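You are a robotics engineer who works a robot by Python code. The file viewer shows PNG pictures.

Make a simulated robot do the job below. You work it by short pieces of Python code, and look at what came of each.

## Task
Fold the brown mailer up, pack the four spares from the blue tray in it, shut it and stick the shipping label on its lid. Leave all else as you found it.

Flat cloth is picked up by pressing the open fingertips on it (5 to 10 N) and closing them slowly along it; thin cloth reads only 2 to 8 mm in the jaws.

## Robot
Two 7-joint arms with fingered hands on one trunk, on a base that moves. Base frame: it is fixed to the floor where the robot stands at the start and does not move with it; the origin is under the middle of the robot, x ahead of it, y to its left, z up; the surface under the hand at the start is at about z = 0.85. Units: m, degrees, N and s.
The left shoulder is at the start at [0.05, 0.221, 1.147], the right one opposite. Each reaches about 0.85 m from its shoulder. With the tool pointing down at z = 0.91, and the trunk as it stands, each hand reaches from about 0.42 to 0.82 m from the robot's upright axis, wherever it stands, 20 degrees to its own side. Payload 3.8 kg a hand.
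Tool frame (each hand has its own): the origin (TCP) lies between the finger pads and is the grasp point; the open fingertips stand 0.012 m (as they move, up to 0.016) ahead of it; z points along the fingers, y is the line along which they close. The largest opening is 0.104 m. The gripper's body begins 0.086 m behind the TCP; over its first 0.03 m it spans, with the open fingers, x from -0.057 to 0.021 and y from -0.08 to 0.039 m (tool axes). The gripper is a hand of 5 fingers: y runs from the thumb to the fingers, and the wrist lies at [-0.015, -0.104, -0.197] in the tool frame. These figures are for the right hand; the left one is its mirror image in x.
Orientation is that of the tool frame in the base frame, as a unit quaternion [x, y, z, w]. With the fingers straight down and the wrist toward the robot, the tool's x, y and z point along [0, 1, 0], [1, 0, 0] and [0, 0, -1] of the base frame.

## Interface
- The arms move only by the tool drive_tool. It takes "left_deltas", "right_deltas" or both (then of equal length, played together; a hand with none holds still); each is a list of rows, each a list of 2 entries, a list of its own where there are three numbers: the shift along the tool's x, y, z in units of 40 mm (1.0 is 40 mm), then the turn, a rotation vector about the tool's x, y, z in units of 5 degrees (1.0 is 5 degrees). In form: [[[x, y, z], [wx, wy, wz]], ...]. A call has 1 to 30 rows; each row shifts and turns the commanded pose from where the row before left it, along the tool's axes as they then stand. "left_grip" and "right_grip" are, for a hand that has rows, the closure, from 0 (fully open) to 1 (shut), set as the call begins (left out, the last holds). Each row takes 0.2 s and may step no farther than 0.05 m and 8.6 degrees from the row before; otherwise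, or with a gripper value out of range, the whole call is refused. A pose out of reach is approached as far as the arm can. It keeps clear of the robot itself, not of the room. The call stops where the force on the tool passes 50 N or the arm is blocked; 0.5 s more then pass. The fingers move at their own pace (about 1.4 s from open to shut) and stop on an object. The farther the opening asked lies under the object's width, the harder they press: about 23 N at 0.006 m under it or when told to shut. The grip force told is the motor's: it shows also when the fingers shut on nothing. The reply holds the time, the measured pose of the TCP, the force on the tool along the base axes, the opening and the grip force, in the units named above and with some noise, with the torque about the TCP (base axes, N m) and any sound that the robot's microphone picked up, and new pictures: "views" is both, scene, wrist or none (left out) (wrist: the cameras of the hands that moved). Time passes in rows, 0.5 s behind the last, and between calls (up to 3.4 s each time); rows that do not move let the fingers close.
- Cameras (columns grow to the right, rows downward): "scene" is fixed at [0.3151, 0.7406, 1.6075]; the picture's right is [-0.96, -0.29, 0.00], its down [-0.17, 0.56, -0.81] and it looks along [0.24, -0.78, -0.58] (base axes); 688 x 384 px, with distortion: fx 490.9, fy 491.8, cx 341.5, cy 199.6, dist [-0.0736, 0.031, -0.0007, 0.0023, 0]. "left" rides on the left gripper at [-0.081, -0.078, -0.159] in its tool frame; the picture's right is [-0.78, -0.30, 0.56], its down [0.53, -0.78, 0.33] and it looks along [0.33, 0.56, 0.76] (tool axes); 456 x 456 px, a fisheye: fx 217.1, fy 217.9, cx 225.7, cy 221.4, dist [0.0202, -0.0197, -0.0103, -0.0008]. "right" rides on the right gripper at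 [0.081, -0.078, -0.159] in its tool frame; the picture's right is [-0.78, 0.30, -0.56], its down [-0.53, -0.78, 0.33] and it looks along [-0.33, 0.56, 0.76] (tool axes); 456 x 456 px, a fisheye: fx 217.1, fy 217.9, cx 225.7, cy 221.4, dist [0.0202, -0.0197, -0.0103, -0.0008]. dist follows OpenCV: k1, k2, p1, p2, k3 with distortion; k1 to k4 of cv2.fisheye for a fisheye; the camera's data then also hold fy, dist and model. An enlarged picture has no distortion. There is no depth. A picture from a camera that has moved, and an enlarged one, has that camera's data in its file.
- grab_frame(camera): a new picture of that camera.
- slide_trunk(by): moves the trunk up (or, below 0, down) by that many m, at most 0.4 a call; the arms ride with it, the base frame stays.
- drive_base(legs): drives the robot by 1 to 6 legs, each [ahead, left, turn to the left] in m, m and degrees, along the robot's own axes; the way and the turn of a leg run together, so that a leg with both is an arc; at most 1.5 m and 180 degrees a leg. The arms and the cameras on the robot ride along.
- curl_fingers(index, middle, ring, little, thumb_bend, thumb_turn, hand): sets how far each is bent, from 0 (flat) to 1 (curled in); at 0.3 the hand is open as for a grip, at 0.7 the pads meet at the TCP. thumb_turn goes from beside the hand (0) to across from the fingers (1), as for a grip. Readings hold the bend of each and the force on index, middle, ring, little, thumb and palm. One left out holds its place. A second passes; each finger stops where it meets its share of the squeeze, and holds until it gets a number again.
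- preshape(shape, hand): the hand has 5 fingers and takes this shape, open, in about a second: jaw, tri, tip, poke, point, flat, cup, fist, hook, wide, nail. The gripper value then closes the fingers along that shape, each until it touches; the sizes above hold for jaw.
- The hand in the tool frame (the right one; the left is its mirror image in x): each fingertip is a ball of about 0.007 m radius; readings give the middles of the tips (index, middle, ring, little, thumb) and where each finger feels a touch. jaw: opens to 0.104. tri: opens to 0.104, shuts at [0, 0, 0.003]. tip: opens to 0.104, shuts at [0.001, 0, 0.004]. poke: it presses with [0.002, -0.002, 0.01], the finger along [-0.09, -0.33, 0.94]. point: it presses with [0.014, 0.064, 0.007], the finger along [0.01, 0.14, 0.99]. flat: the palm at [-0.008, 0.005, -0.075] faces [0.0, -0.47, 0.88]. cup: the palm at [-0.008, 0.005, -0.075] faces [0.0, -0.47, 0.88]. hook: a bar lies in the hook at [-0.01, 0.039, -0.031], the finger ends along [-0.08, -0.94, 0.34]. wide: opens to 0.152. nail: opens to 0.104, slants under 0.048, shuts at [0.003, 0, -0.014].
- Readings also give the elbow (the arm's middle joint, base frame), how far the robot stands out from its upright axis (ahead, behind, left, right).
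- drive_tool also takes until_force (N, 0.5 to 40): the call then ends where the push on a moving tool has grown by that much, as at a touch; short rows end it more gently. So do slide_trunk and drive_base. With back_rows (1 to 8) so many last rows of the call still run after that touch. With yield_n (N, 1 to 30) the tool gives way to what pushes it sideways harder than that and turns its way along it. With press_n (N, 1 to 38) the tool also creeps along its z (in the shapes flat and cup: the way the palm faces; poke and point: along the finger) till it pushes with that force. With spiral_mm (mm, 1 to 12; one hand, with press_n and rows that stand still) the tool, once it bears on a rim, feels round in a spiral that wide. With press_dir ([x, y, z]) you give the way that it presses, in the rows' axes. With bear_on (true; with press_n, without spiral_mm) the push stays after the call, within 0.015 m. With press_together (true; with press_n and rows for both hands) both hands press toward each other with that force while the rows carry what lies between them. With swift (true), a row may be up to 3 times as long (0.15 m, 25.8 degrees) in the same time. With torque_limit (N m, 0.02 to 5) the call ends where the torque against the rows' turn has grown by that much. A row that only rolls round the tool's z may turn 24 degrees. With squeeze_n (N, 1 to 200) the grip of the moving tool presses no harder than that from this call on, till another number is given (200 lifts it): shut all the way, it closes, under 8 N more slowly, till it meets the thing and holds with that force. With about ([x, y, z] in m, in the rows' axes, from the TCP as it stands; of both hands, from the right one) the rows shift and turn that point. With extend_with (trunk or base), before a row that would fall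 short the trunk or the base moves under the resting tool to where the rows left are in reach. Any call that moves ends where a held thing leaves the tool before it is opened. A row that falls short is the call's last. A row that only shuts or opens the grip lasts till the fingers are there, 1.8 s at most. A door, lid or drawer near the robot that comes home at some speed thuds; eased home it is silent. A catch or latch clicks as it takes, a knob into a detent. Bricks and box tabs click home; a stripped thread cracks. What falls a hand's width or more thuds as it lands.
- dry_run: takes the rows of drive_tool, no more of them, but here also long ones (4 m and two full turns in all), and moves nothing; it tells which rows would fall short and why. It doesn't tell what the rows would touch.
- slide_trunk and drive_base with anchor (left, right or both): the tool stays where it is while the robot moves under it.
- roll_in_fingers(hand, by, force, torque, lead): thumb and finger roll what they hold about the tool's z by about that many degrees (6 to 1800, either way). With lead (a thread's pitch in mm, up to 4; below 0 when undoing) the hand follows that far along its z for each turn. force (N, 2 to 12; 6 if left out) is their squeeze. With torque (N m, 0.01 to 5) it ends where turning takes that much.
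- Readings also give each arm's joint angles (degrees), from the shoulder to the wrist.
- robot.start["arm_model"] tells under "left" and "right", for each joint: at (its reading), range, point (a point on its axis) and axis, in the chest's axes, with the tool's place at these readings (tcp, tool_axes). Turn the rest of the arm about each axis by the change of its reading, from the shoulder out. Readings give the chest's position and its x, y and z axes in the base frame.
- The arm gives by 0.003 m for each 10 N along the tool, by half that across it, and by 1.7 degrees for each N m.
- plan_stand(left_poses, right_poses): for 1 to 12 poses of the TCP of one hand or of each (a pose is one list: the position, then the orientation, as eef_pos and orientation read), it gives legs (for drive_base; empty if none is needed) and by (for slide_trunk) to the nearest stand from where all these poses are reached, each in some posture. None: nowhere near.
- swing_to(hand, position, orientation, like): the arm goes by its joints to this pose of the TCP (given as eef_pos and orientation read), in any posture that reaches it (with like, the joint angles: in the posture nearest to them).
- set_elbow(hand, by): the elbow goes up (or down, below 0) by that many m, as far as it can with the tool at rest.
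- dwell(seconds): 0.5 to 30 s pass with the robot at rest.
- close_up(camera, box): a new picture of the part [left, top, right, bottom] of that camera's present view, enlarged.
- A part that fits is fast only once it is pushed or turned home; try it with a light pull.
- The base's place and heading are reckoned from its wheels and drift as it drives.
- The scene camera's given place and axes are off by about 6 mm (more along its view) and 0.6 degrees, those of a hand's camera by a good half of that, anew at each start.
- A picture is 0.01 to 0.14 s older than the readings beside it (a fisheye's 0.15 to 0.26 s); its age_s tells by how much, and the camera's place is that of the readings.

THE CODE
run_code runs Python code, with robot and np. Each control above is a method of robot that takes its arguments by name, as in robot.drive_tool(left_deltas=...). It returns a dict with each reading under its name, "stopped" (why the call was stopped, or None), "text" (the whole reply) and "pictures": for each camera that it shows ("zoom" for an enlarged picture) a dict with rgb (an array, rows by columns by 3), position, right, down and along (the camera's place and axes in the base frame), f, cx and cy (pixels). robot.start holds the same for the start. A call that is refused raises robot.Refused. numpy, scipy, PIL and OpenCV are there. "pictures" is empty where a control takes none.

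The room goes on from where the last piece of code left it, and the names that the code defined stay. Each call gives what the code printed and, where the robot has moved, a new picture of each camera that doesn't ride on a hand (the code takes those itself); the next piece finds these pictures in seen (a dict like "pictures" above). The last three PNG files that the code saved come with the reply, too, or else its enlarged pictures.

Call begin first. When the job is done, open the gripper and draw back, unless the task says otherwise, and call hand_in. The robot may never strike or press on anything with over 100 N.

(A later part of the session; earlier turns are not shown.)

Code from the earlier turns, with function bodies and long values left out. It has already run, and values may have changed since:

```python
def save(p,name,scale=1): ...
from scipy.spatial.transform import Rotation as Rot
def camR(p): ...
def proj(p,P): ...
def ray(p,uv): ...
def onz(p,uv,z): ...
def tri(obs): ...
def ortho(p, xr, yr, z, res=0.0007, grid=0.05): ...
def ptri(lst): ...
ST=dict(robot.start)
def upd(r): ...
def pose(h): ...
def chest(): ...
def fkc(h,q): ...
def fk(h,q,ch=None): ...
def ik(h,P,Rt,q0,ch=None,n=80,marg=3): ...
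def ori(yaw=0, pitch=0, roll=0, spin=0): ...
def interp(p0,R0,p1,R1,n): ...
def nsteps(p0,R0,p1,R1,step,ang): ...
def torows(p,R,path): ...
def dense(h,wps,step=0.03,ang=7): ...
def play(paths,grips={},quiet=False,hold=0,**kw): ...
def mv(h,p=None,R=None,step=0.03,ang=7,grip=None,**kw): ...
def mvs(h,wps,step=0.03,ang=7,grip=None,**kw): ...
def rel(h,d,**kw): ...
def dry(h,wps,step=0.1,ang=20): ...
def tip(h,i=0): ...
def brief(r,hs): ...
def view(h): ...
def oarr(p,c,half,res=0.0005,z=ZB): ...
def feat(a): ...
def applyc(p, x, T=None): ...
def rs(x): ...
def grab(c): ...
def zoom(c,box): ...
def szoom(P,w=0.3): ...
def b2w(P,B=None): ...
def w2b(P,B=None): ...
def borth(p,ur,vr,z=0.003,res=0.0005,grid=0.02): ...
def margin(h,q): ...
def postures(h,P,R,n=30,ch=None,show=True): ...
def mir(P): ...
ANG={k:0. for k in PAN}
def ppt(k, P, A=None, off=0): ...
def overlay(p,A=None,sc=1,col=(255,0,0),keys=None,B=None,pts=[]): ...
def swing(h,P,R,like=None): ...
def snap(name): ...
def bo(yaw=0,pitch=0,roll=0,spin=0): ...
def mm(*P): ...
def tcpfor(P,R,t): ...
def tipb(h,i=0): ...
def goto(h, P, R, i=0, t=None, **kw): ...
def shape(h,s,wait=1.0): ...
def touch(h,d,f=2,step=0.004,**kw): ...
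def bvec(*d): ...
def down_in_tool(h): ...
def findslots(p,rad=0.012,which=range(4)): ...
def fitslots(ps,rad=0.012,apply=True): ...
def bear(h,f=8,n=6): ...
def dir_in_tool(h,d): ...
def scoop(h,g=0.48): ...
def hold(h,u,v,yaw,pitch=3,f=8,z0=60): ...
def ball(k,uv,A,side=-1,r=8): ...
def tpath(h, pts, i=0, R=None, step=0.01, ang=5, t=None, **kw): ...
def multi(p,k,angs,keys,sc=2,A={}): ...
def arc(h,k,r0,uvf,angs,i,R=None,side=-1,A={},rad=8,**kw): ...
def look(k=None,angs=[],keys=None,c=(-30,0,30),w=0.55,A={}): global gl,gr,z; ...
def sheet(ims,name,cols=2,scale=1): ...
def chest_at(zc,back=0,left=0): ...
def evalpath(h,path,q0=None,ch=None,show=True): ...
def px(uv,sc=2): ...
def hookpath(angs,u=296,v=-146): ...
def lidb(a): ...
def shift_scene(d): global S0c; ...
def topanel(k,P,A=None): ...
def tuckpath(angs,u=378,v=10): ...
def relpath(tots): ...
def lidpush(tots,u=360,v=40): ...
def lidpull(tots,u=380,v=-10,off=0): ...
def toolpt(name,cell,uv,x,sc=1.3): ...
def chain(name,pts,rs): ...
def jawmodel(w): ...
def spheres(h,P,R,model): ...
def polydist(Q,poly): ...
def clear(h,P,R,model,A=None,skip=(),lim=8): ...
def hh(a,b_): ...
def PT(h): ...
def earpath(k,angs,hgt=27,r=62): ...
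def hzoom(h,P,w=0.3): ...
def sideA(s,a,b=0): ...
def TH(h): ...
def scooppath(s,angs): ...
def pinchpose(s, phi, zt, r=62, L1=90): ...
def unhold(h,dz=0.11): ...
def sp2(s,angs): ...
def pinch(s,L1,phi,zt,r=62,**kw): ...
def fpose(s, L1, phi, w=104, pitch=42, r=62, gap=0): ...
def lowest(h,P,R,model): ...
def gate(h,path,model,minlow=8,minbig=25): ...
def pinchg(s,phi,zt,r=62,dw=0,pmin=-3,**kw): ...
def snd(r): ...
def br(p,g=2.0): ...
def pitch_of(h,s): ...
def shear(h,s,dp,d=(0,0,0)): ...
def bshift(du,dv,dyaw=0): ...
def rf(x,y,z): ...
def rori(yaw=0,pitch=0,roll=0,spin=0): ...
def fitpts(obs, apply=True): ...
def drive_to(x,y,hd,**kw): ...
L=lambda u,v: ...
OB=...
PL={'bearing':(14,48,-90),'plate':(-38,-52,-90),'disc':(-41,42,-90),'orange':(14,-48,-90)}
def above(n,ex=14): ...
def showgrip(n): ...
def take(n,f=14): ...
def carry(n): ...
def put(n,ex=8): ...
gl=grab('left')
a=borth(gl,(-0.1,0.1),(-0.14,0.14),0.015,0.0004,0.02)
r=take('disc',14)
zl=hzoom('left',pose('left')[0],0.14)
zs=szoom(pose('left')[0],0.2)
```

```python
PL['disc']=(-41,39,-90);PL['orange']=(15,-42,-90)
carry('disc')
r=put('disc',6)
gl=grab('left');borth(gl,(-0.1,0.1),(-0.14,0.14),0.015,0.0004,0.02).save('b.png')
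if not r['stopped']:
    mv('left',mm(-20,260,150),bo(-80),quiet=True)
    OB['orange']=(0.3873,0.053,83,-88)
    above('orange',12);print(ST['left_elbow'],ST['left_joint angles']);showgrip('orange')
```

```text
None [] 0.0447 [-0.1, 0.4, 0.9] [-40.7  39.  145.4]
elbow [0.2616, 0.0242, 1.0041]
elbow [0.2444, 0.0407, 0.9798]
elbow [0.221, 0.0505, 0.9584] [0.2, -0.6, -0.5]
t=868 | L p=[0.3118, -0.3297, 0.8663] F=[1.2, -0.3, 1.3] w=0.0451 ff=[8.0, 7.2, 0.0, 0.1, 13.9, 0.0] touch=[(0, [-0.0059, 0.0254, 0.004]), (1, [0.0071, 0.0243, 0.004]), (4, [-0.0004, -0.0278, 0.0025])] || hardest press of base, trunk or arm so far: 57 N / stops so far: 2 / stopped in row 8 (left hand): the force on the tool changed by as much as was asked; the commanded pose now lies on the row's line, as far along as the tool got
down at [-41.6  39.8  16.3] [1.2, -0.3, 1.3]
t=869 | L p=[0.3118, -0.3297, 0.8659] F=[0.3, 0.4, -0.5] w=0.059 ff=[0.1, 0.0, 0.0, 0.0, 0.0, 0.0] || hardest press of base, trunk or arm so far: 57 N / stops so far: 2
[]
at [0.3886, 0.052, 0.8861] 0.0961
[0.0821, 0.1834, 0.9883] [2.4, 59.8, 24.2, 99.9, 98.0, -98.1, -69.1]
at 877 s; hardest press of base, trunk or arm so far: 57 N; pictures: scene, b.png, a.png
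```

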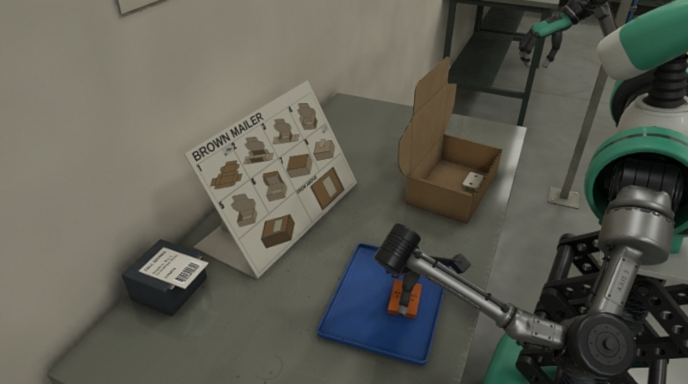

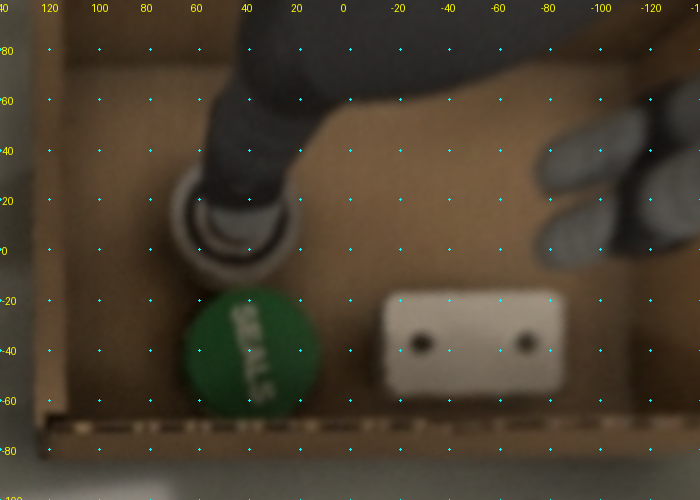

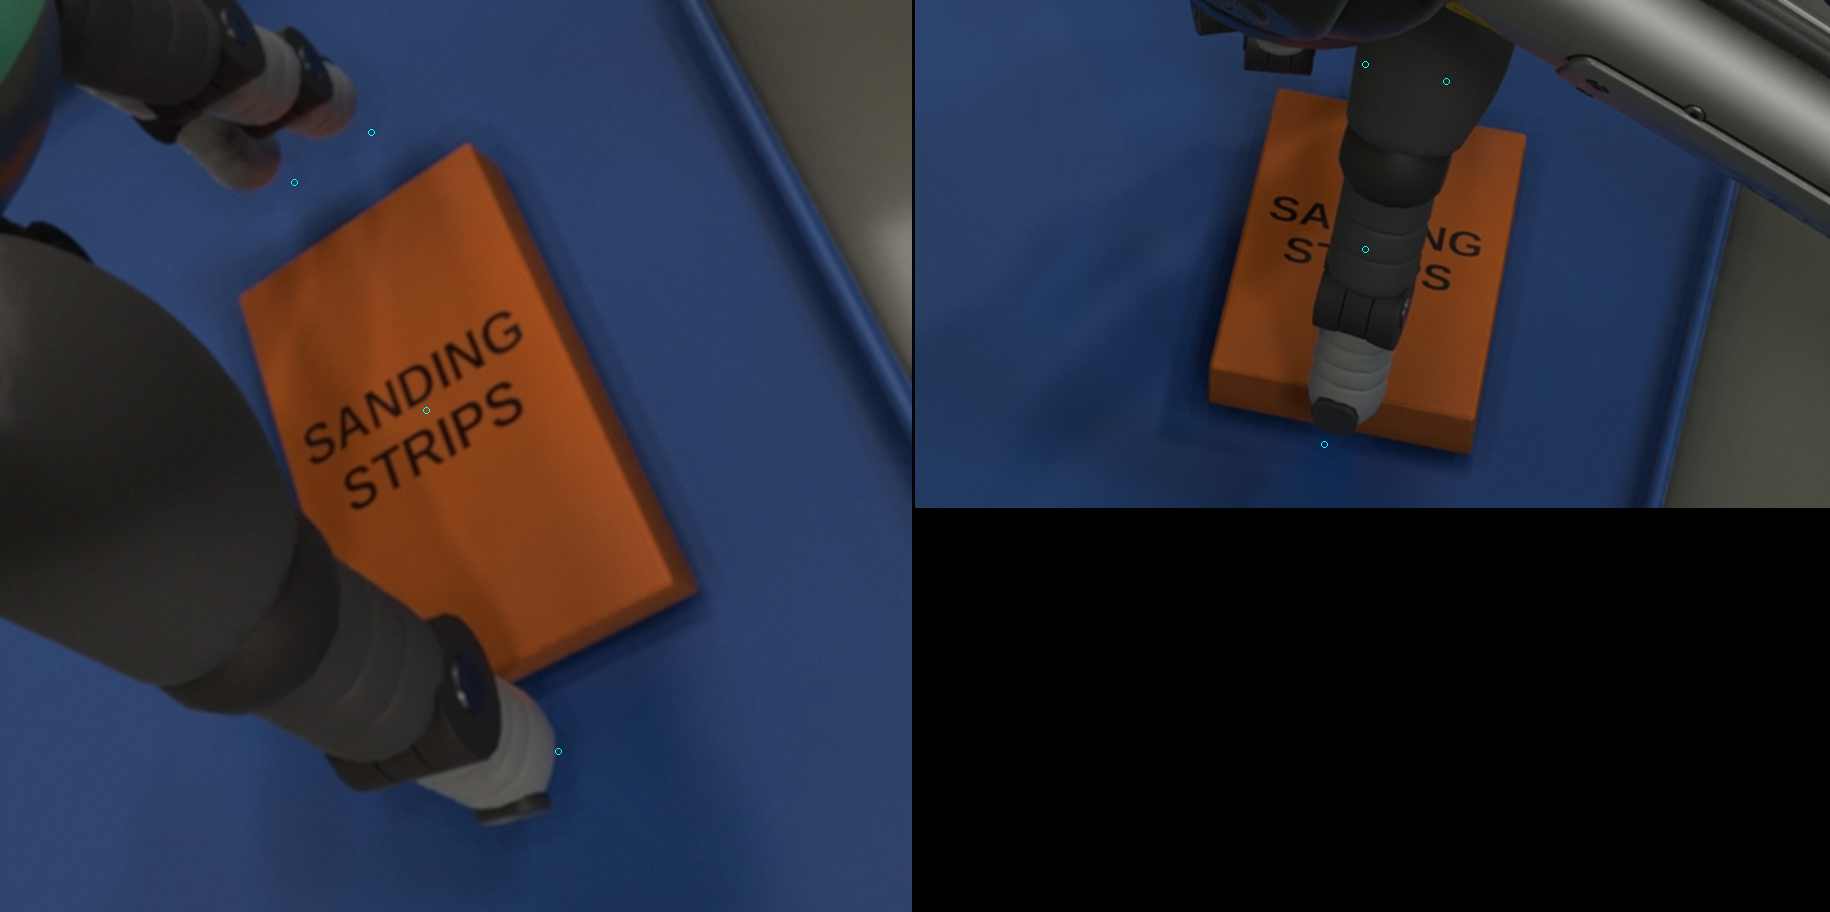

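```python
r=take('orange',12)
zl=hzoom('left',pose('left')[0],0.14);zs=szoom(pose('left')[0],0.2);sheet([zl,zs],'a.png',scale=1.4)
```

```text
t=879 | L p=[0.3879, 0.0512, 0.8663] F=[0.0, -0.5, 0.0] w=0.0961 ff=[0.1, 0.0, 0.0, 0.0, 0.0, 0.0] || hardest press of base, trunk or arm so far: 57 N / stops so far: 2 / stopped in row 9 (left hand): the force on the tool changed by as much as was asked; the commanded pose now lies on the row's line, as far along as the tool got
floor TCP z 0.8663
t=882 | L p=[0.387, 0.0516, 0.8669] F=[-0.2, -0.3, 1.1] w=0.0816 ff=[4.4, 6.3, 0.1, 0.1, 10.7, 0.1] touch=[(0, [-0.009, 0.0433, 0.0023]), (1, [0.0074, 0.0438, 0.0043]), (4, [0.0004, -0.0406, 0.0028])] || hardest press of base, trunk or arm so far: 57 N / stops so far: 2
t=884 | L p=[0.3879, 0.0513, 0.8961] F=[-0.5, 0.6, 0.5] w=0.0816 ff=[4.6, 6.3, 0.0, 0.0, 10.8, 0.0] touch=[(0, [-0.0092, 0.0434, 0.0024]), (1, [0.0086, 0.0433, 0.0046]), (4, [0.0007, -0.0411, 0.0032])] || hardest press of base, trunk or arm so far: 57 N / stops so far: 2
[] [0.33, -0.17, -0.79]
at 884 s; hardest press of base, trunk or arm so far: 57 N; pictures: scene, a.png
```

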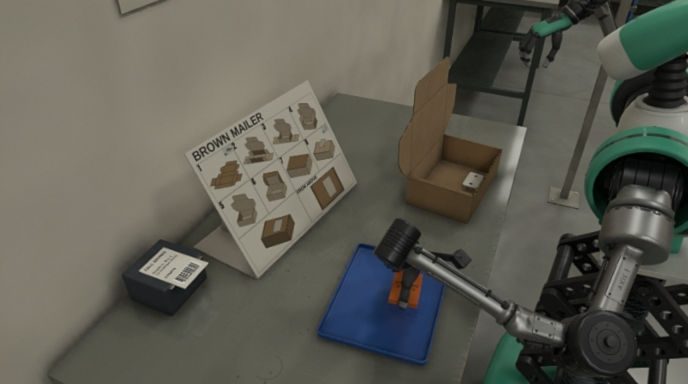

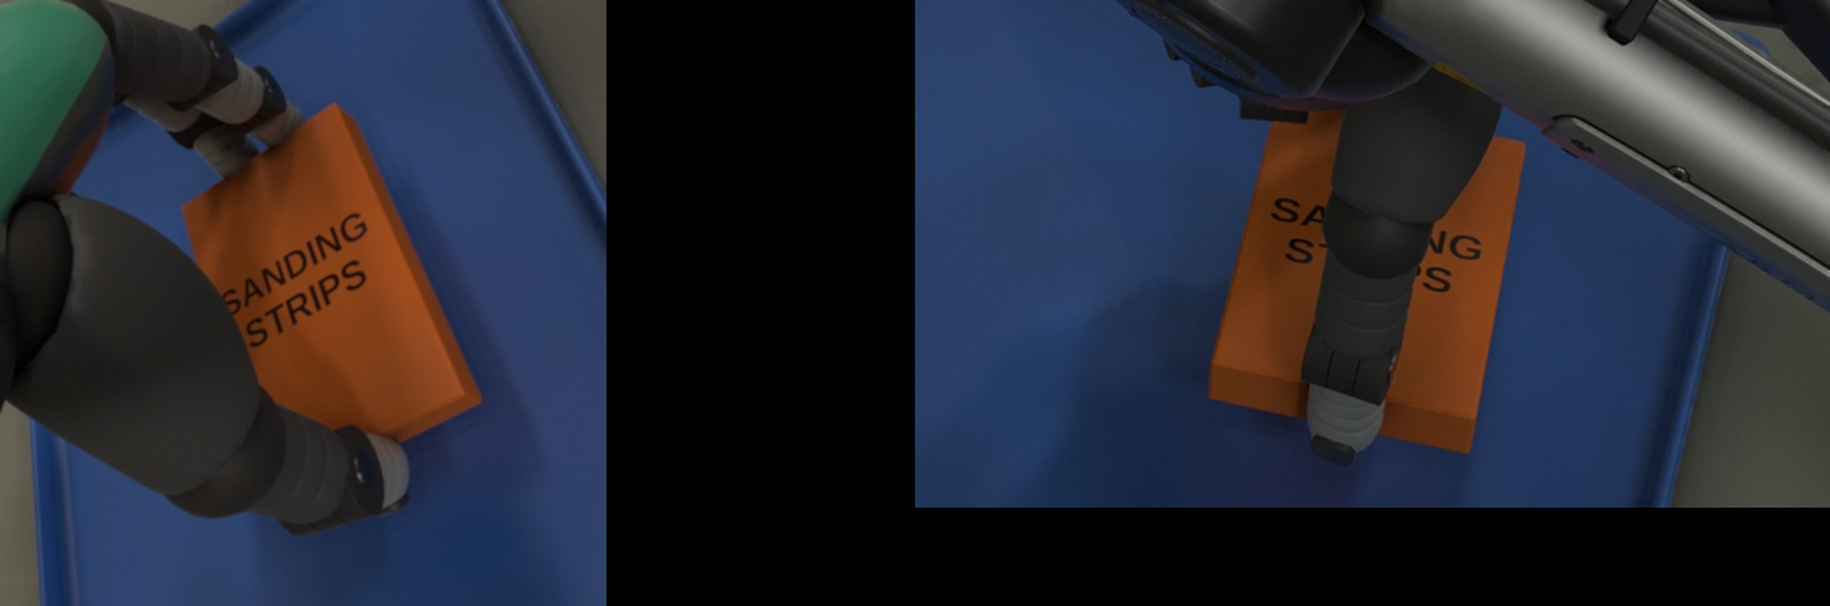

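```python
PL['orange']=(15,-41,-90)
carry('orange')
r=put('orange',6)
if not r['stopped']:
    mv('left',mm(-30,150,170),bo(-80),quiet=True)
gl=grab('left');zs=szoom(mm(0,0,100),0.55)
sheet([borth(gl,(-0.1,0.1),(-0.14,0.14),0.015,0.0003,0.02),overlay(gl,sc=2)],'b.png');overlay(zs,sc=2).save('a.png')
```

```text
None [] 0.0797 [0.4, -0.3, -0.7] [-11.1 -41.  144.1]
elbow [0.2861, -0.0476, 1.022]
elbow [0.2773, -0.0441, 0.9985]
elbow [0.2619, -0.0325, 0.9759] [0.1, 0.2, -0.5]
t=897 | L p=[0.3474, -0.4202, 0.8655] F=[0.0, -0.7, 0.2] w=0.0787 ff=[4.2, 7.0, 0.0, 0.1, 11.4, 0.0] touch=[(0, [-0.0085, 0.0427, 0.0044]), (1, [0.0089, 0.0431, 0.0035]), (4, [0.0008, -0.0407, 0.0031])] || hardest press of base, trunk or arm so far: 57 N / stops so far: 2 / stopped in row 8 (left hand): the force on the tool changed by as much as was asked; the commanded pose now lies on the row's line, as far along as the tool got
down at [ 14.2 -39.9  15.5] [0.0, -0.7, 0.2]
t=899 | L p=[0.3474, -0.4203, 0.8655] F=[-0.9, 0.3, 0.3] w=0.0882 ff=[0.0, 0.1, 0.0, 0.0, 0.0, 0.1] || hardest press of base, trunk or arm so far: 57 N / stops so far: 2
[]
at 903 s; hardest press of base, trunk or arm so far: 57 N; pictures: scene, b.png, a.png
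```

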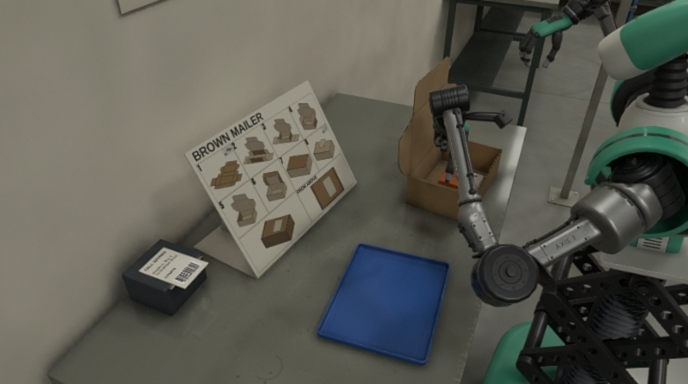

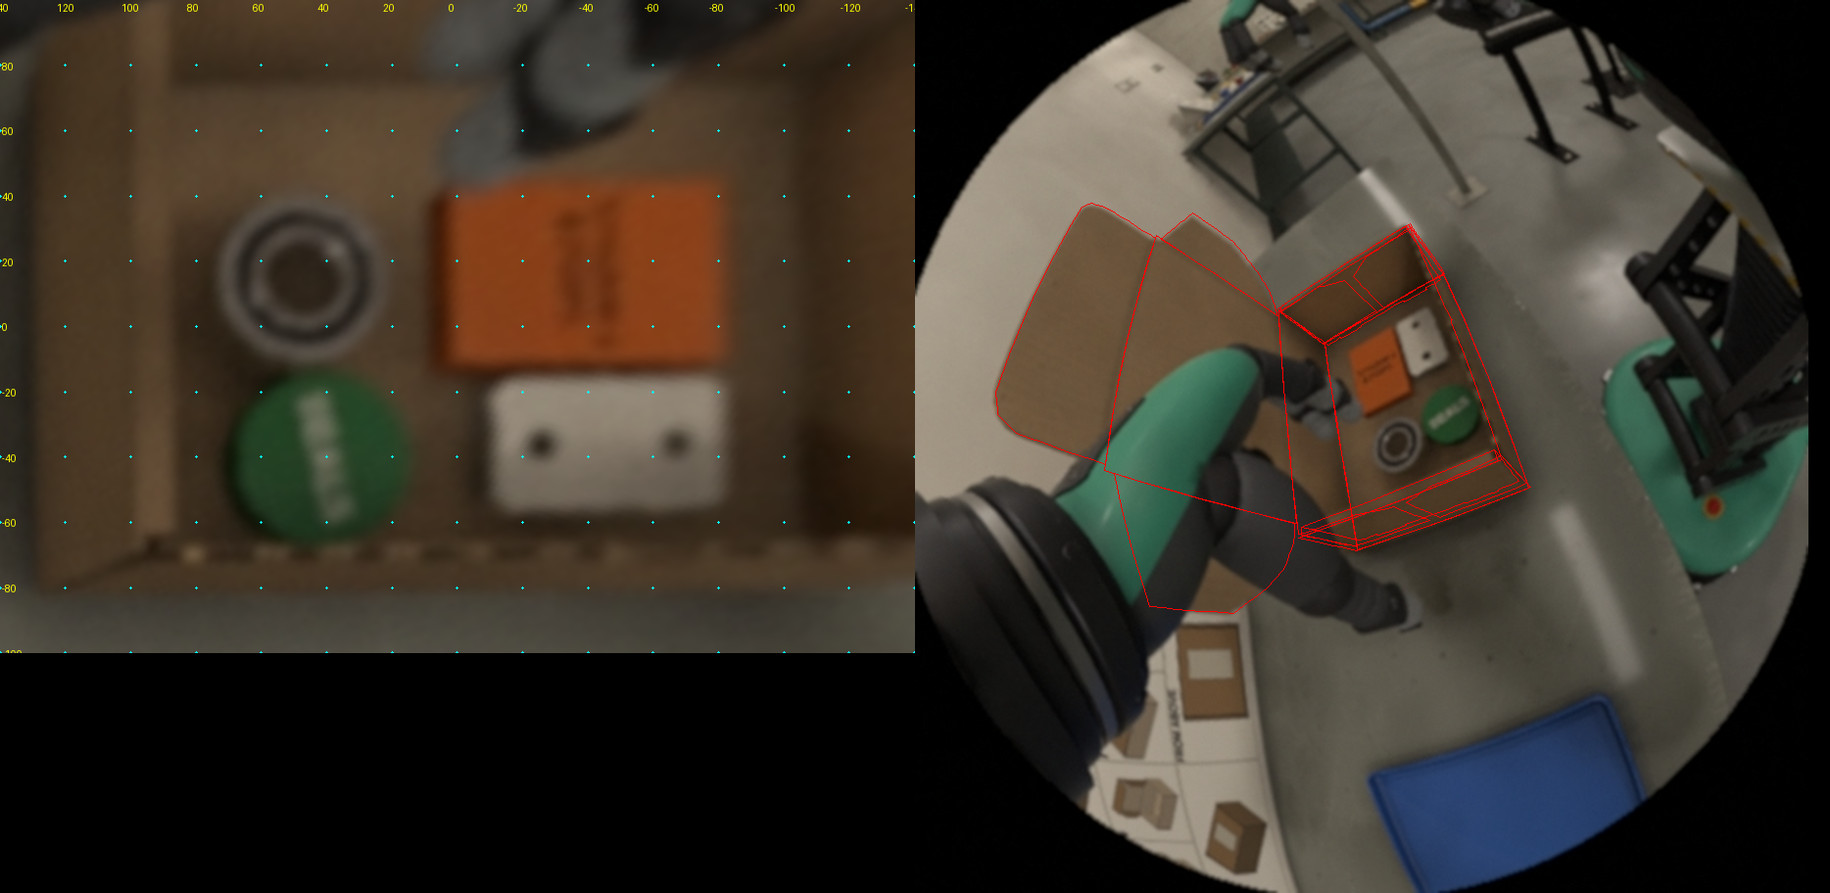

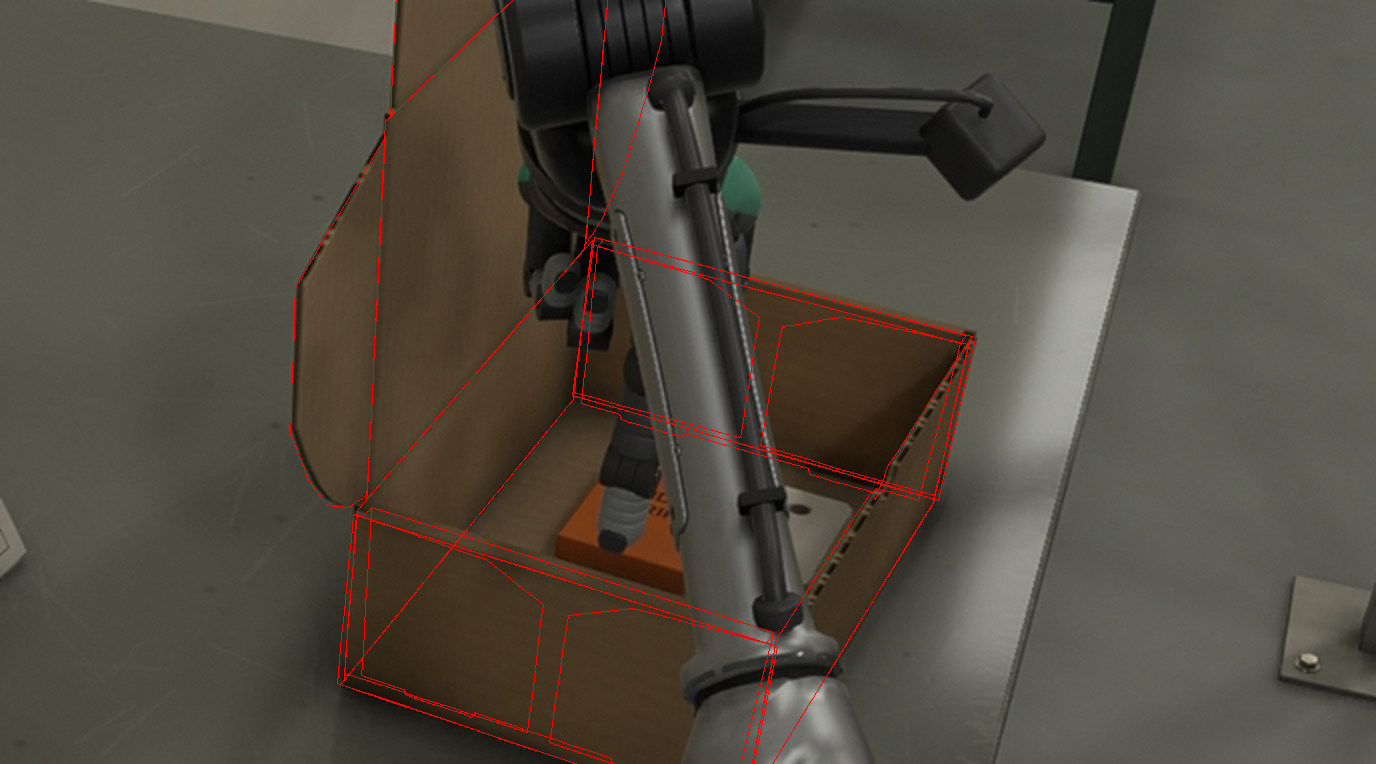

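```python
ANG.update(B=90,lid=-2.5)
def rotv(b): a=bvec(0,1,0);return Rot.from_rotvec(a/np.linalg.norm(a)*np.radians(b))
def lidA(beta,**k): return {'lid':90-beta,**k}
def thj(h,w): return np.array([0,-(w/2+8)/1000,0.003])
def wingpose(s,beta,gam,a=75,hh_=52,w=50,pitch=65,bh=None,gap=0):
    k='WL' if s>0 else 'WR';A=lidA(beta,**{k:gam});R=rotv(beta if bh is None else bh)*bo(-s*90,pitch)
    t=ball(k,(162+a,s*(113+hh_)),A,-1,8+gap)
    return t-R.apply(thj(None,w)),R,A
def elbow_of(h,q):
    M=robot.start['arm_model'][h];return None
print(robot.start['arm_model']['left'])
seq=[(92,0,15),(92,0,0),(84,15,0),(77,35,0),(79,55,0),(85,75,0),(91,95,0)]
for s,h in((1,'left'),(-1,'right')):
  for bh,pt in((90,65),(70,65),(60,60)):
    print(h,bh,pt);pa=[]
    for b,g,gap in seq:
        T,R,A=wingpose(s,b,g,bh=bh,pitch=pt,w=60,gap=gap);pa.append((T,R))
        if s>0:print('   ',b,g,(w2b(T)*1000).round(),lowest(h,T,R,jawmodel(60)),clear(h,T,R,jawmodel(60),A))
    evalpath(h,pa,q0=[50,40,-45,110,80,-80,-35])
```

```text
{'at': [18.34, 63.06, 19.25, 110.08, 64.18, -89.21, 9.55], 'range': [[-66.0, 170.0], [-23.0, 147.0], [-147.0, 147.0], [2.0, 144.0], [-164.0, 164.0], [-115.0, 115.0], [-172.0, 172.0]], 'point': [[0.0397, 0.152, 0.0002], [0.0397, 0.2211, 0.0002], [0.0522, 0.2992, -0.0374], [0.1052, 0.4858, -0.1083], [0.1913, 0.4947, -0.0421], [0.3487, 0.4577, 0.1116], [0.3877, 0.4577, 0.0728]], 'axis': [[0.0, -1.0, 0.0], [0.9491, 0.0, 0.3148], [-0.1426, -0.8915, 0.4299], [0.578, -0.4276, -0.695], [-0.7057, 0.1658, -0.6889], [-0.1172, -0.9862, -0.1173], [-0.7084, 0.0002, 0.7058]], 'slides': [False, False, False, False, False, False, False], 'tcp': [0.4799, 0.4427, -0.069], 'tool_axes': [[0.0001, 1.0, -0.0002], [0.99, -0.0001, 0.141], [0.141, -0.0002, -0.99]]}
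left 90 65
    92 0 [144. 152. 156.] (np.float64(93.0), np.float64(93.0)) []
    92 0 [129. 152. 157.] (np.float64(94.0), np.float64(94.0)) ['WL-thumbE -0']
    84 15 [105. 152. 156.] (np.float64(93.0), np.float64(93.0)) ['WL-thumbE -0']
    77 35 [ 79. 148. 150.] (np.float64(87.0), np.float64(87.0)) ['WL-thumbE -0']
    79 55 [ 66. 137. 149.] (np.float64(86.0), np.float64(86.0)) ['WL-thumbE 0']
    85 75 [ 63. 122. 153.] (np.float64(90.0), np.float64(90.0)) ['WL-thumbE 0']
    91 95 [ 66. 105. 158.] (np.float64(95.0), np.float64(95.0)) ['lid-idxE 7', 'WL-thumbE -0']
  maxerr 0.000 minmargin 35 first [ 54.  31. -23.  61. 126. -76.   9.] last [ 37.  38. -20.  91. 126. -62.  16.] err 
left 70 65
    92 0 [142. 152. 168.] (np.float64(102.0), np.float64(102.0)) []
    92 0 [127. 152. 169.] (np.float64(103.0), np.float64(103.0)) ['WL-thumb2 -0']
    84 15 [103. 152. 168.] (np.float64(102.0), np.float64(102.0)) ['WL-thumbE -0']
    77 35 [ 77. 148. 162.] (np.float64(96.0), np.float64(96.0)) ['WL-thumbE -0']
    79 55 [ 64. 137. 161.] (np.float64(95.0), np.float64(95.0)) ['WL-thumbE 0']
    85 75 [ 61. 122. 165.] (np.float64(99.0), np.float64(99.0)) ['lid-idxE 8', 'WL-thumbE 0']
    91 95 [ 64. 105. 170.] (np.float64(104.0), np.float64(104.0)) ['lid-idxE 0', 'WL-thumbE -0']
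  maxerr 0.000 minmargin 33 first [ 54.  30. -21.  61. 128. -77. -10.] last [ 37.  36. -18.  90. 128. -64.  -3.] err 
left 60 60
    92 0 [138. 149. 173.] (np.float64(117.0), np.float64(117.0)) []
    92 0 [123. 149. 174.] (np.float64(117.0), np.float64(117.0)) ['WL-thumbE -0']
    84 15 [ 99. 149. 173.] (np.float64(117.0), np.float64(117.0)) ['WL-thumbE 0']
    77 35 [ 73. 145. 167.] (np.float64(111.0), np.float64(111.0)) ['WL-thumbE 0']
    79 55 [ 61. 134. 166.] (np.float64(109.0), np.float64(109.0)) ['WL-thumbE 0']
    85 75 [ 57. 119. 170.] (np.float64(113.0), np.float64(113.0)) ['lid-idxE 0', 'WL-thumbE 0']
    91 95 [ 60. 102. 175.] (np.float64(118.0), np.float64(118.0)) ['lid-idxE -8', 'WL-thumbE -0']
  maxerr 0.000 minmargin 32 first [ 59.  28. -22.  55. 127. -83. -20.] last [ 41.  34. -19.  87. 128. -70. -12.] err 
right 90 65
  maxerr 0.000 minmargin 34 first [ 54.  33. -23.  60. 127. -77.   8.] last [ 36.  40. -19.  90. 128. -63.  15.] err 
right 70 65
  maxerr 0.000 minmargin 32 first [ 54.  31. -20.  60. 129. -78. -11.] last [ 36.  38. -17.  90. 130. -65.  -4.] err 
right 60 60
  maxerr 0.000 minmargin 30 first [ 59.  29. -22.  54. 128. -85. -21.] last [ 41.  36. -18.  87. 129. -71. -12.] err
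at 903 s; hardest press of base, trunk or arm so far: 57 N; pictures: none, as the robot has not moved
```

```python
def elb(h,o): return np.array([(w2b(fk(h,x[2])[2][3])*1000).round() for x in o])
for s,h in((1,'left'),(-1,'right')):
    pa=[wingpose(s,b,g,bh=80,w=62,gap=gap)[:2] for b,g,gap in seq]
    o=evalpath(h,pa,q0=[50,40,-45,110,80,-80,-35]);print(elb(h,o)[[0,3,6]])
    pa=[]
    for b,pt in[(92,62),(80,62),(70,60),(60,58),(50,55),(42,52)]:
        T,R,A=wingpose(s,b,90,a=105,hh_=46,w=42,pitch=pt);pa.append((T,R))
        if s>0:print(b,(w2b(T)*1000).round(),lowest(h,T,R,jawmodel(42)),clear(h,T,R,jawmodel(42),A),(topanel('lid',T+R.apply([0,0.028,0.004]),A)))
    o=evalpath(h,pa,q0=[50,40,-45,110,120,-80,0]);print(elb(h,o)[[0,3,5]])
for h,s in(('left',1),('right',-1)):
    for yaw in (55,70):
        R=bo(-s*yaw,3);P=tcpfor(mm(-36,0,10),R,PT(h))
        print(h,yaw,clear(h,P,R,'point',lidA(75,WL=57,WR=57),lim=25));o=evalpath(h,[(P+[0,0,0.15],R),(P,R)],q0=[50,40,-45,110,80,-80,-35]);print(elb(h,o))
print(ST['right_joint angles'],w2b(pose('right')[0]))
```

```text
maxerr 0.000 minmargin 34 first [ 54.  30. -22.  60. 127. -76.  -1.] last [ 37.  37. -19.  90. 127. -63.   7.] err 
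[[-192.  366.  118.]
 [-253.  400.   88.]
 [-258.  395.   81.]]
92 [ 66. 112. 188.] (np.float64(125.0), np.float64(125.0)) ['lid-idxE -4', 'WL-thumbE -0'] [267.   94.9  -3.9]
80 [ 45. 112. 182.] (np.float64(119.0), np.float64(119.0)) ['lid-idxE -4', 'WL-thumbE 0'] [267.   94.9  -3.9]
70 [ 27. 111. 174.] (np.float64(115.0), np.float64(115.0)) ['lid-idxE -5', 'WL-thumbE -0'] [267.   93.1  -2.9]
60 [ 12. 110. 163.] (np.float64(110.0), np.float64(110.0)) ['lid-midE -6', 'WL-thumbE 0'] [267.   91.4  -1.8]
50 [ -2. 108. 149.] (np.float64(108.0), np.float64(108.0)) ['lid-midE -8', 'WL-thumbE -0'] [267.   89.   -0.1]
42 [-11. 107. 136.] (np.float64(108.0), np.float64(108.0)) ['lid-ringE -8', 'WL-thumbE 0'] [267.   86.6   1.7]
  maxerr 0.000 minmargin 26 first [ 46.  46. -31.  89. 138. -61.  16.] last [ 33.  44. -20.  99. 133. -70. -32.] err 
[[-246.  427.  122.]
 [-277.  426.   98.]
 [-282.  423.   91.]]
  maxerr 0.000 minmargin 33 first [ 54.  32. -21.  60. 128. -78.  -1.] last [ 36.  38. -18.  90. 129. -64.   6.] err 
[[-192. -358.  120.]
 [-254. -393.   91.]
 [-259. -389.   84.]]
  maxerr 0.000 minmargin 24 first [ 45.  47. -30.  89. 139. -62.  15.] last [ 32.  45. -19.  98. 135. -71. -33.] err 
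[[-249. -419.  125.]
 [-279. -419.  101.]
 [-285. -416.   94.]]
left 55 ['base-idxE 0', 'F-thumb0 -11', 'FL-litE 21', 'L1-palm0 20', 'L2-palm0 17', 'L3-litE 16', 'table-idxE 3']
  maxerr 0.000 minmargin 9 first [ 60.  43. -36. 135.  72. -88.  18.] last [ 39.  50. -45. 134.  53. -68.  10.] err 
[[-203.  414.  157.]
 [-274.  436.  112.]]
left 70 ['base-idxE 0', 'F-thumb1 3', 'FL-thumb0 21', 'WL-flange1 15', 'L1-palm0 20', 'L2-thumb0 16', 'L3-thumb0 16', 'table-idxE 3']
  maxerr 0.000 minmargin 18 first [ 61.  42. -35. 126.  82. -87.  -2.] last [ 41.  47. -42. 126.  68. -69. -13.] err 
[[-200.  411.  157.]
 [-263.  428.  109.]]
right 55 ['base-idxE 0', 'F-thumb0 -11', 'FR-litE 21', 'R1-palm0 20', 'R2-palm0 17', 'R3-litE 16', 'table-idxE 3']
  maxerr 0.000 minmargin 8 first [ 59.  46. -34. 136.  74. -87.  16.] last [ 37.  52. -42. 135.  55. -67.   8.] err 
[[-212. -413.  159.]
 [-282. -433.  117.]]
right 70 ['base-idxE 0', 'F-thumb1 3', 'FR-thumb0 21', 'WR-flange1 15', 'R1-palm0 20', 'R2-thumb0 16', 'R3-thumb0 16', 'table-idxE 3']
  maxerr 0.000 minmargin 17 first [ 59.  45. -33. 127.  84. -86.  -4.] last [ 39.  49. -40. 126.  70. -69. -15.] err 
[[-207. -408.  159.]
 [-270. -424.  113.]]
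[14.9, 63.0, 44.5, 125.0, 95.1, -104.0, -2.1] [-0.0843 -0.354   0.2513]
at 903 s; hardest press of base, trunk or arm so far: 57 N; pictures: none, as the robot has not moved
```

```python
mv('left',mm(-20,280,190),bo(-85,20),quiet=True)
shape('left','jaw',0);play({'left':[]},{'left':1-62/104},hold=4,quiet=True)
shape('right','point')
R=bo(78,0);P=tcpfor(mm(-33,0,10),R,PT('right'));print(clear('right',P,R,'point',lidA(75),lim=15))
goto('right',mm(-45,-60,190),R,quiet=True)
goto('right',mm(-33,0,110),R,quiet=True)
goto('right',mm(-33,0,32),R,quiet=True,step=0.015)
zr=hzoom('right',mm(-33,0,10),0.14);overlay(zr,sc=2,keys=['base'],pts=[mm(-33,0,3),mm(-33,0,13),np.r_[tip('right')[:2],0.863]]).save('a.png')
T,R,A=wingpose(1,92,0,bh=80,w=62,gap=14)
pa=dense('left',[(T+bvec(-70,125,25),R),(T+bvec(0,110,0),R)],0.025,6);gate('left',pa,jawmodel(62),60,60)
print(set(sum([clear('left',P_,R_,jawmodel(62),A,lim=15) for P_,R_ in pa],[])))
o=evalpath('left',pa)
play({'left':pa});print(ST['left_joint angles'],w2b(ST['left_elbow']))
```

```text
['base-idxE 0', 'table-idxE 3']
  !! off by 0.0041 m 0.5 deg [-15.6, 124.7, 36.3, 120.6, 144.3, -49.9, -42.1]
set()
  maxerr 0.000 minmargin 20 first [ 41.  62.  -5.  99. 124. -94. -50.] last [ 63.  37. -25.  42. 134. -91.  -8.] err 
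t=920 | L p=[0.5448, -0.1607, 1.0122] F=[1.0, 0.6, 0.6] w=0.0623 ff=[0.0, 0.1, 0.0, 0.0, 0.1, 0.1] || hardest press of base, trunk or arm so far: 57 N / stops so far: 2
[63.8, 35.3, -23.9, 40.2, 131.7, -91.9, -7.8] [-0.1781  0.3877  0.1605]
at 920 s; hardest press of base, trunk or arm so far: 57 N; pictures: scene, a.png
```

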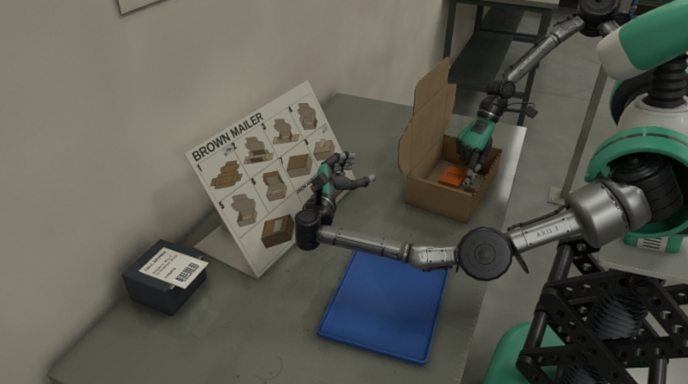

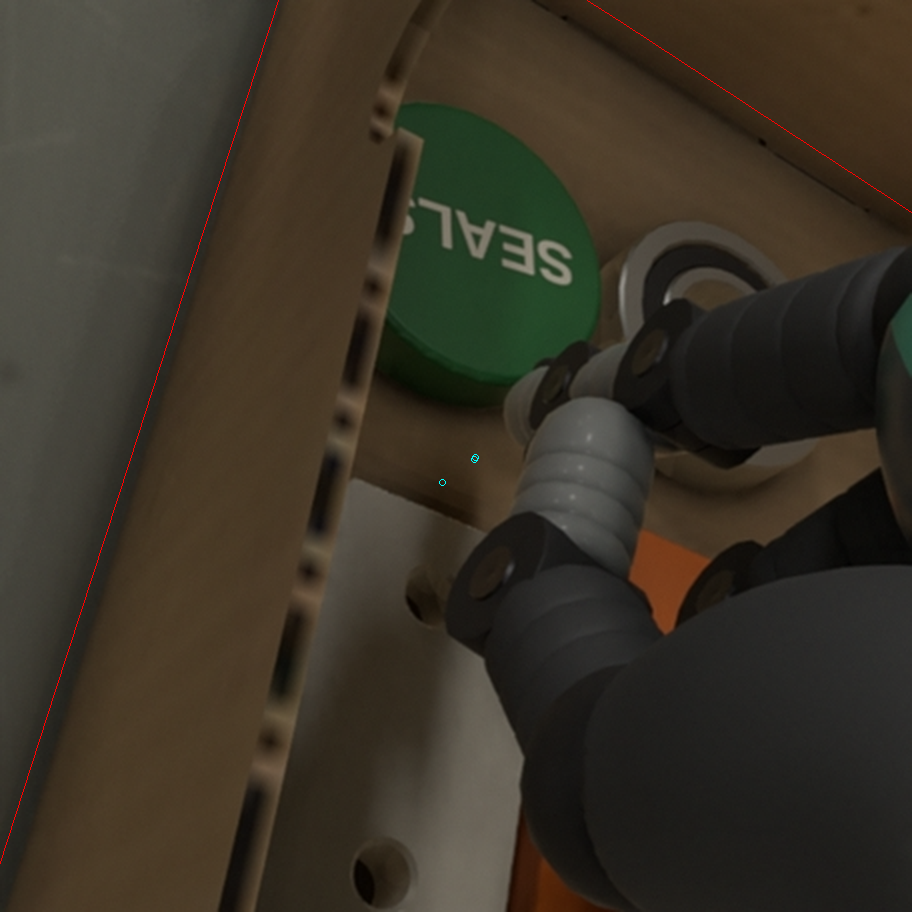

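```python
goto('right',mm(-33,0,17),bo(78,0),quiet=True,step=0.005,until_force=2);touch('right',[0,0,-0.012],2,quiet=True);bear('right',12);print(tipb('right'))
def wingmove(s,seq,w=62,bh=80,step=0.005,f=6,**kw):
    h='left' if s>0 else 'right'
    pa=dense(h,[wingpose(s,b,g,bh=bh,w=w,gap=gap,**kw)[:2] for b,g,gap in seq],step,4);gate(h,pa,jawmodel(w),50,50)
    r=play({h:pa},until_force=f,hold=0);print(tipb(h,4));return r
r=wingmove(1,[(92,0,14)],step=0.012,f=3)
if not r['stopped']:
    r=wingmove(1,[(92,0,0),(86,12,0),(80,26,0),(78,40,0),(80,55,0)])
look('lid',[0,10,20],['lid','WL'],c=(50,100,140),w=0.45,A={'WL':55})
```

```text
t=922 | R p=[0.2978, -0.4282, 0.8617] F=[-0.1, 0.4, -0.5] w=0.0 ff=[0.0, 0.1, 0.1, 0.1, 0.0, 0.0] || hardest press of base, trunk or arm so far: 57 N / stops so far: 2 / stopped in row 3 (right hand): the force on the tool changed by as much as was asked; the commanded pose now lies on the row's line, as far along as the tool got
t=924 | R p=[0.2979, -0.4292, 0.8558] F=[-1.5, -2.7, 11.9] w=0.0 ff=[11.8, 0.0, 0.1, 0.1, 0.0, 0.0] touch=[(0, [0.0166, 0.0674, 0.0039])] || hardest press of base, trunk or arm so far: 57 N / stops so far: 2
[-33.2   5.6   8.4]
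t=930 | L p=[0.5192, -0.2662, 1.0128] F=[-0.2, -0.6, -0.1] w=0.0623 ff=[0.0, 0.0, 0.0, 0.0, 0.0, 0.1] || hardest press of base, trunk or arm so far: 57 N / stops so far: 2
[109.7 162.9 156.6]
t=934 | L p=[0.4405, -0.2571, 1.0053] F=[2.8, 1.5, 0.0] w=0.0658 ff=[0.0, 0.0, 0.0, 0.0, 2.8, 0.0] touch=[(4, [-0.0047, -0.0451, 0.0122])] || hardest press of base, trunk or arm so far: 57 N / stops so far: 2
[ 29.2 154.  149.3]
at 934 s; hardest press of base, trunk or arm so far: 57 N; pictures: scene, a.png, b.png
```

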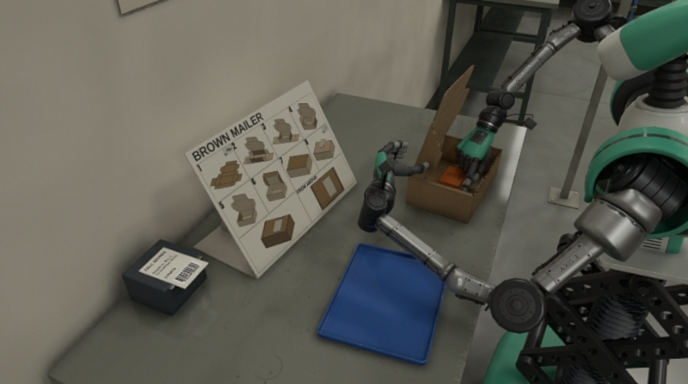

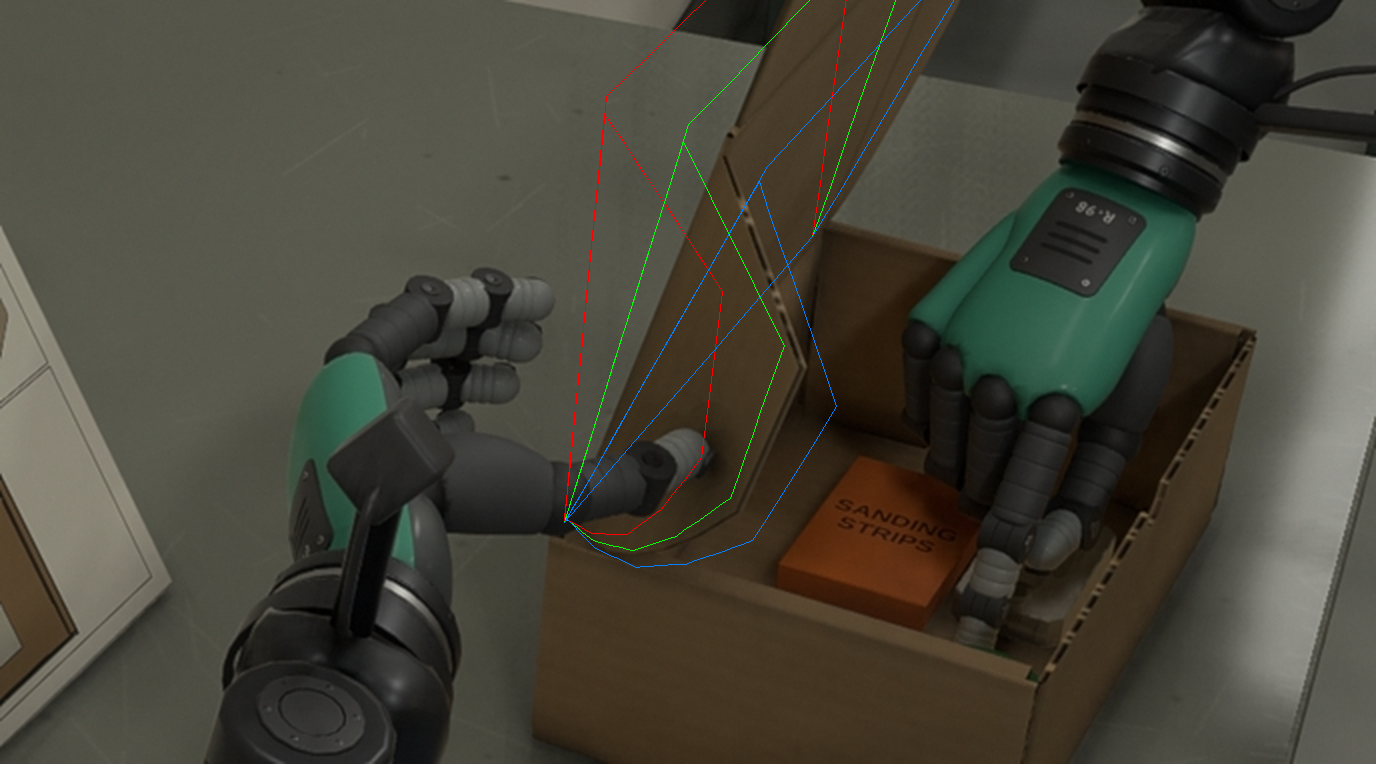

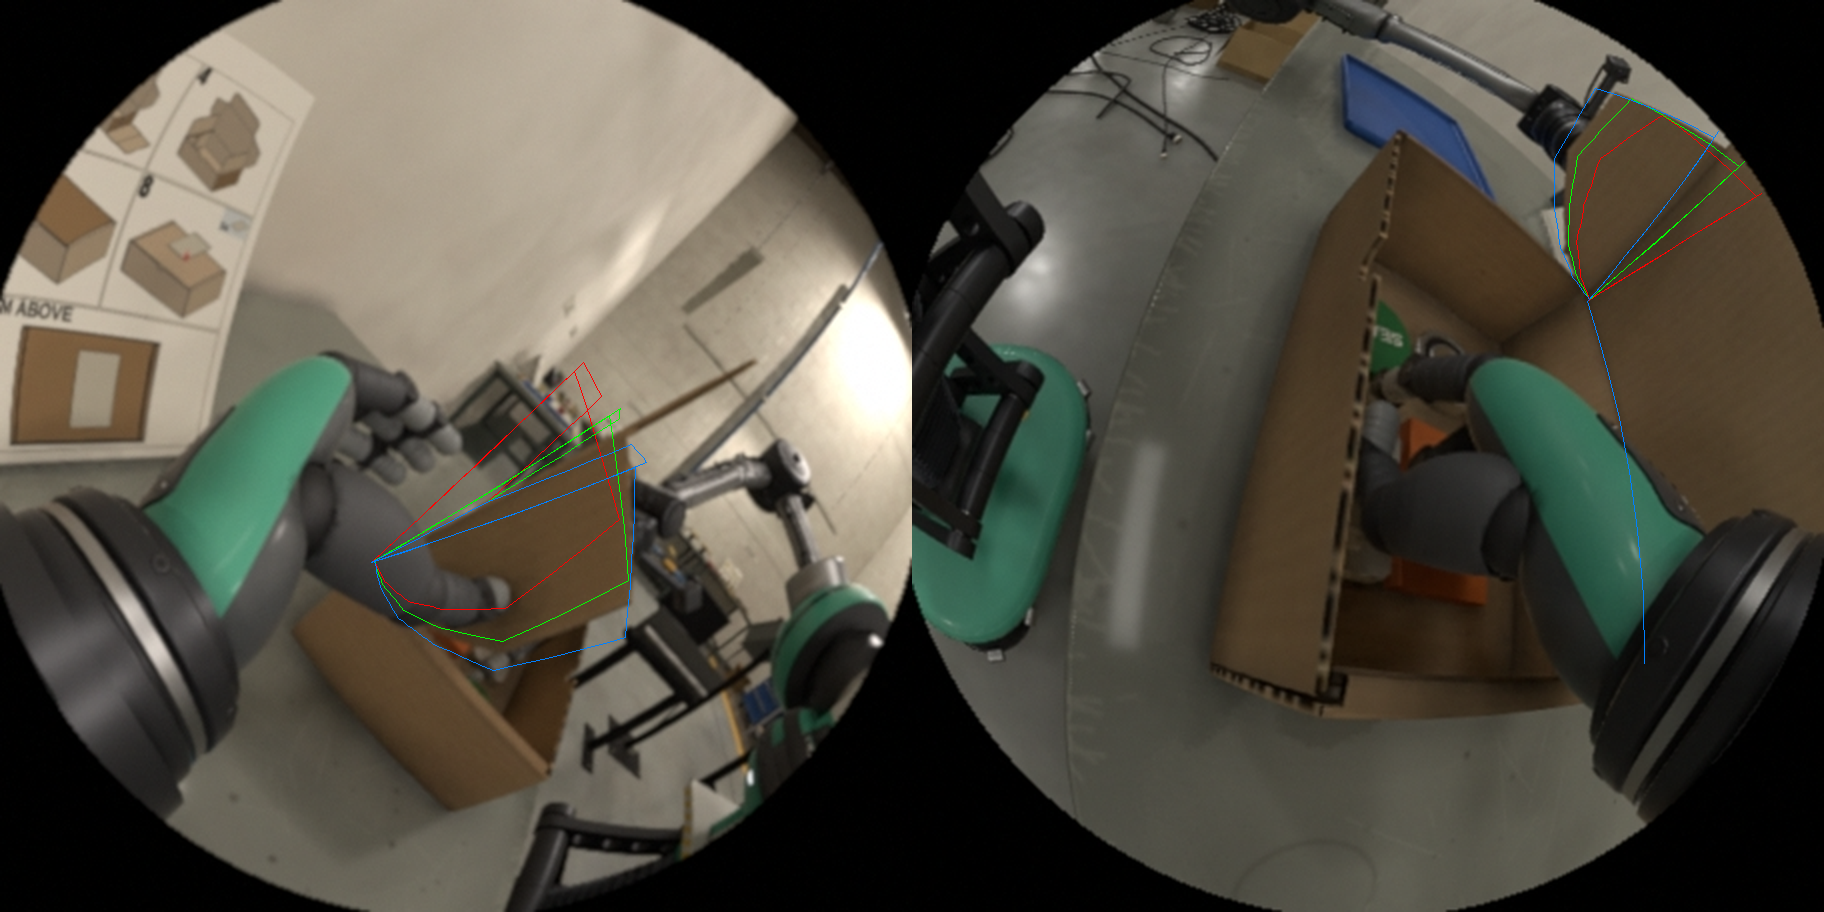

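```python
r=wingmove(1,[(82,68,0),(85,80,0),(87,88,0),(88,94,0)])
look('WL',[80,90,100],['lid','WL'],c=(50,100,140),w=0.45,A={'lid':2})
```

```text
t=937 | L p=[0.428, -0.2908, 1.0094] F=[0.9, 2.5, -0.1] w=0.061 ff=[0.0, 0.0, 0.0, 0.0, 2.2, 0.1] touch=[(4, [0.0014, -0.0355, 0.008])] || hardest press of base, trunk or arm so far: 57 N / stops so far: 2
[ 27.5 118.8 152.3]
at 937 s; hardest press of base, trunk or arm so far: 57 N; pictures: scene, a.png, b.png
```

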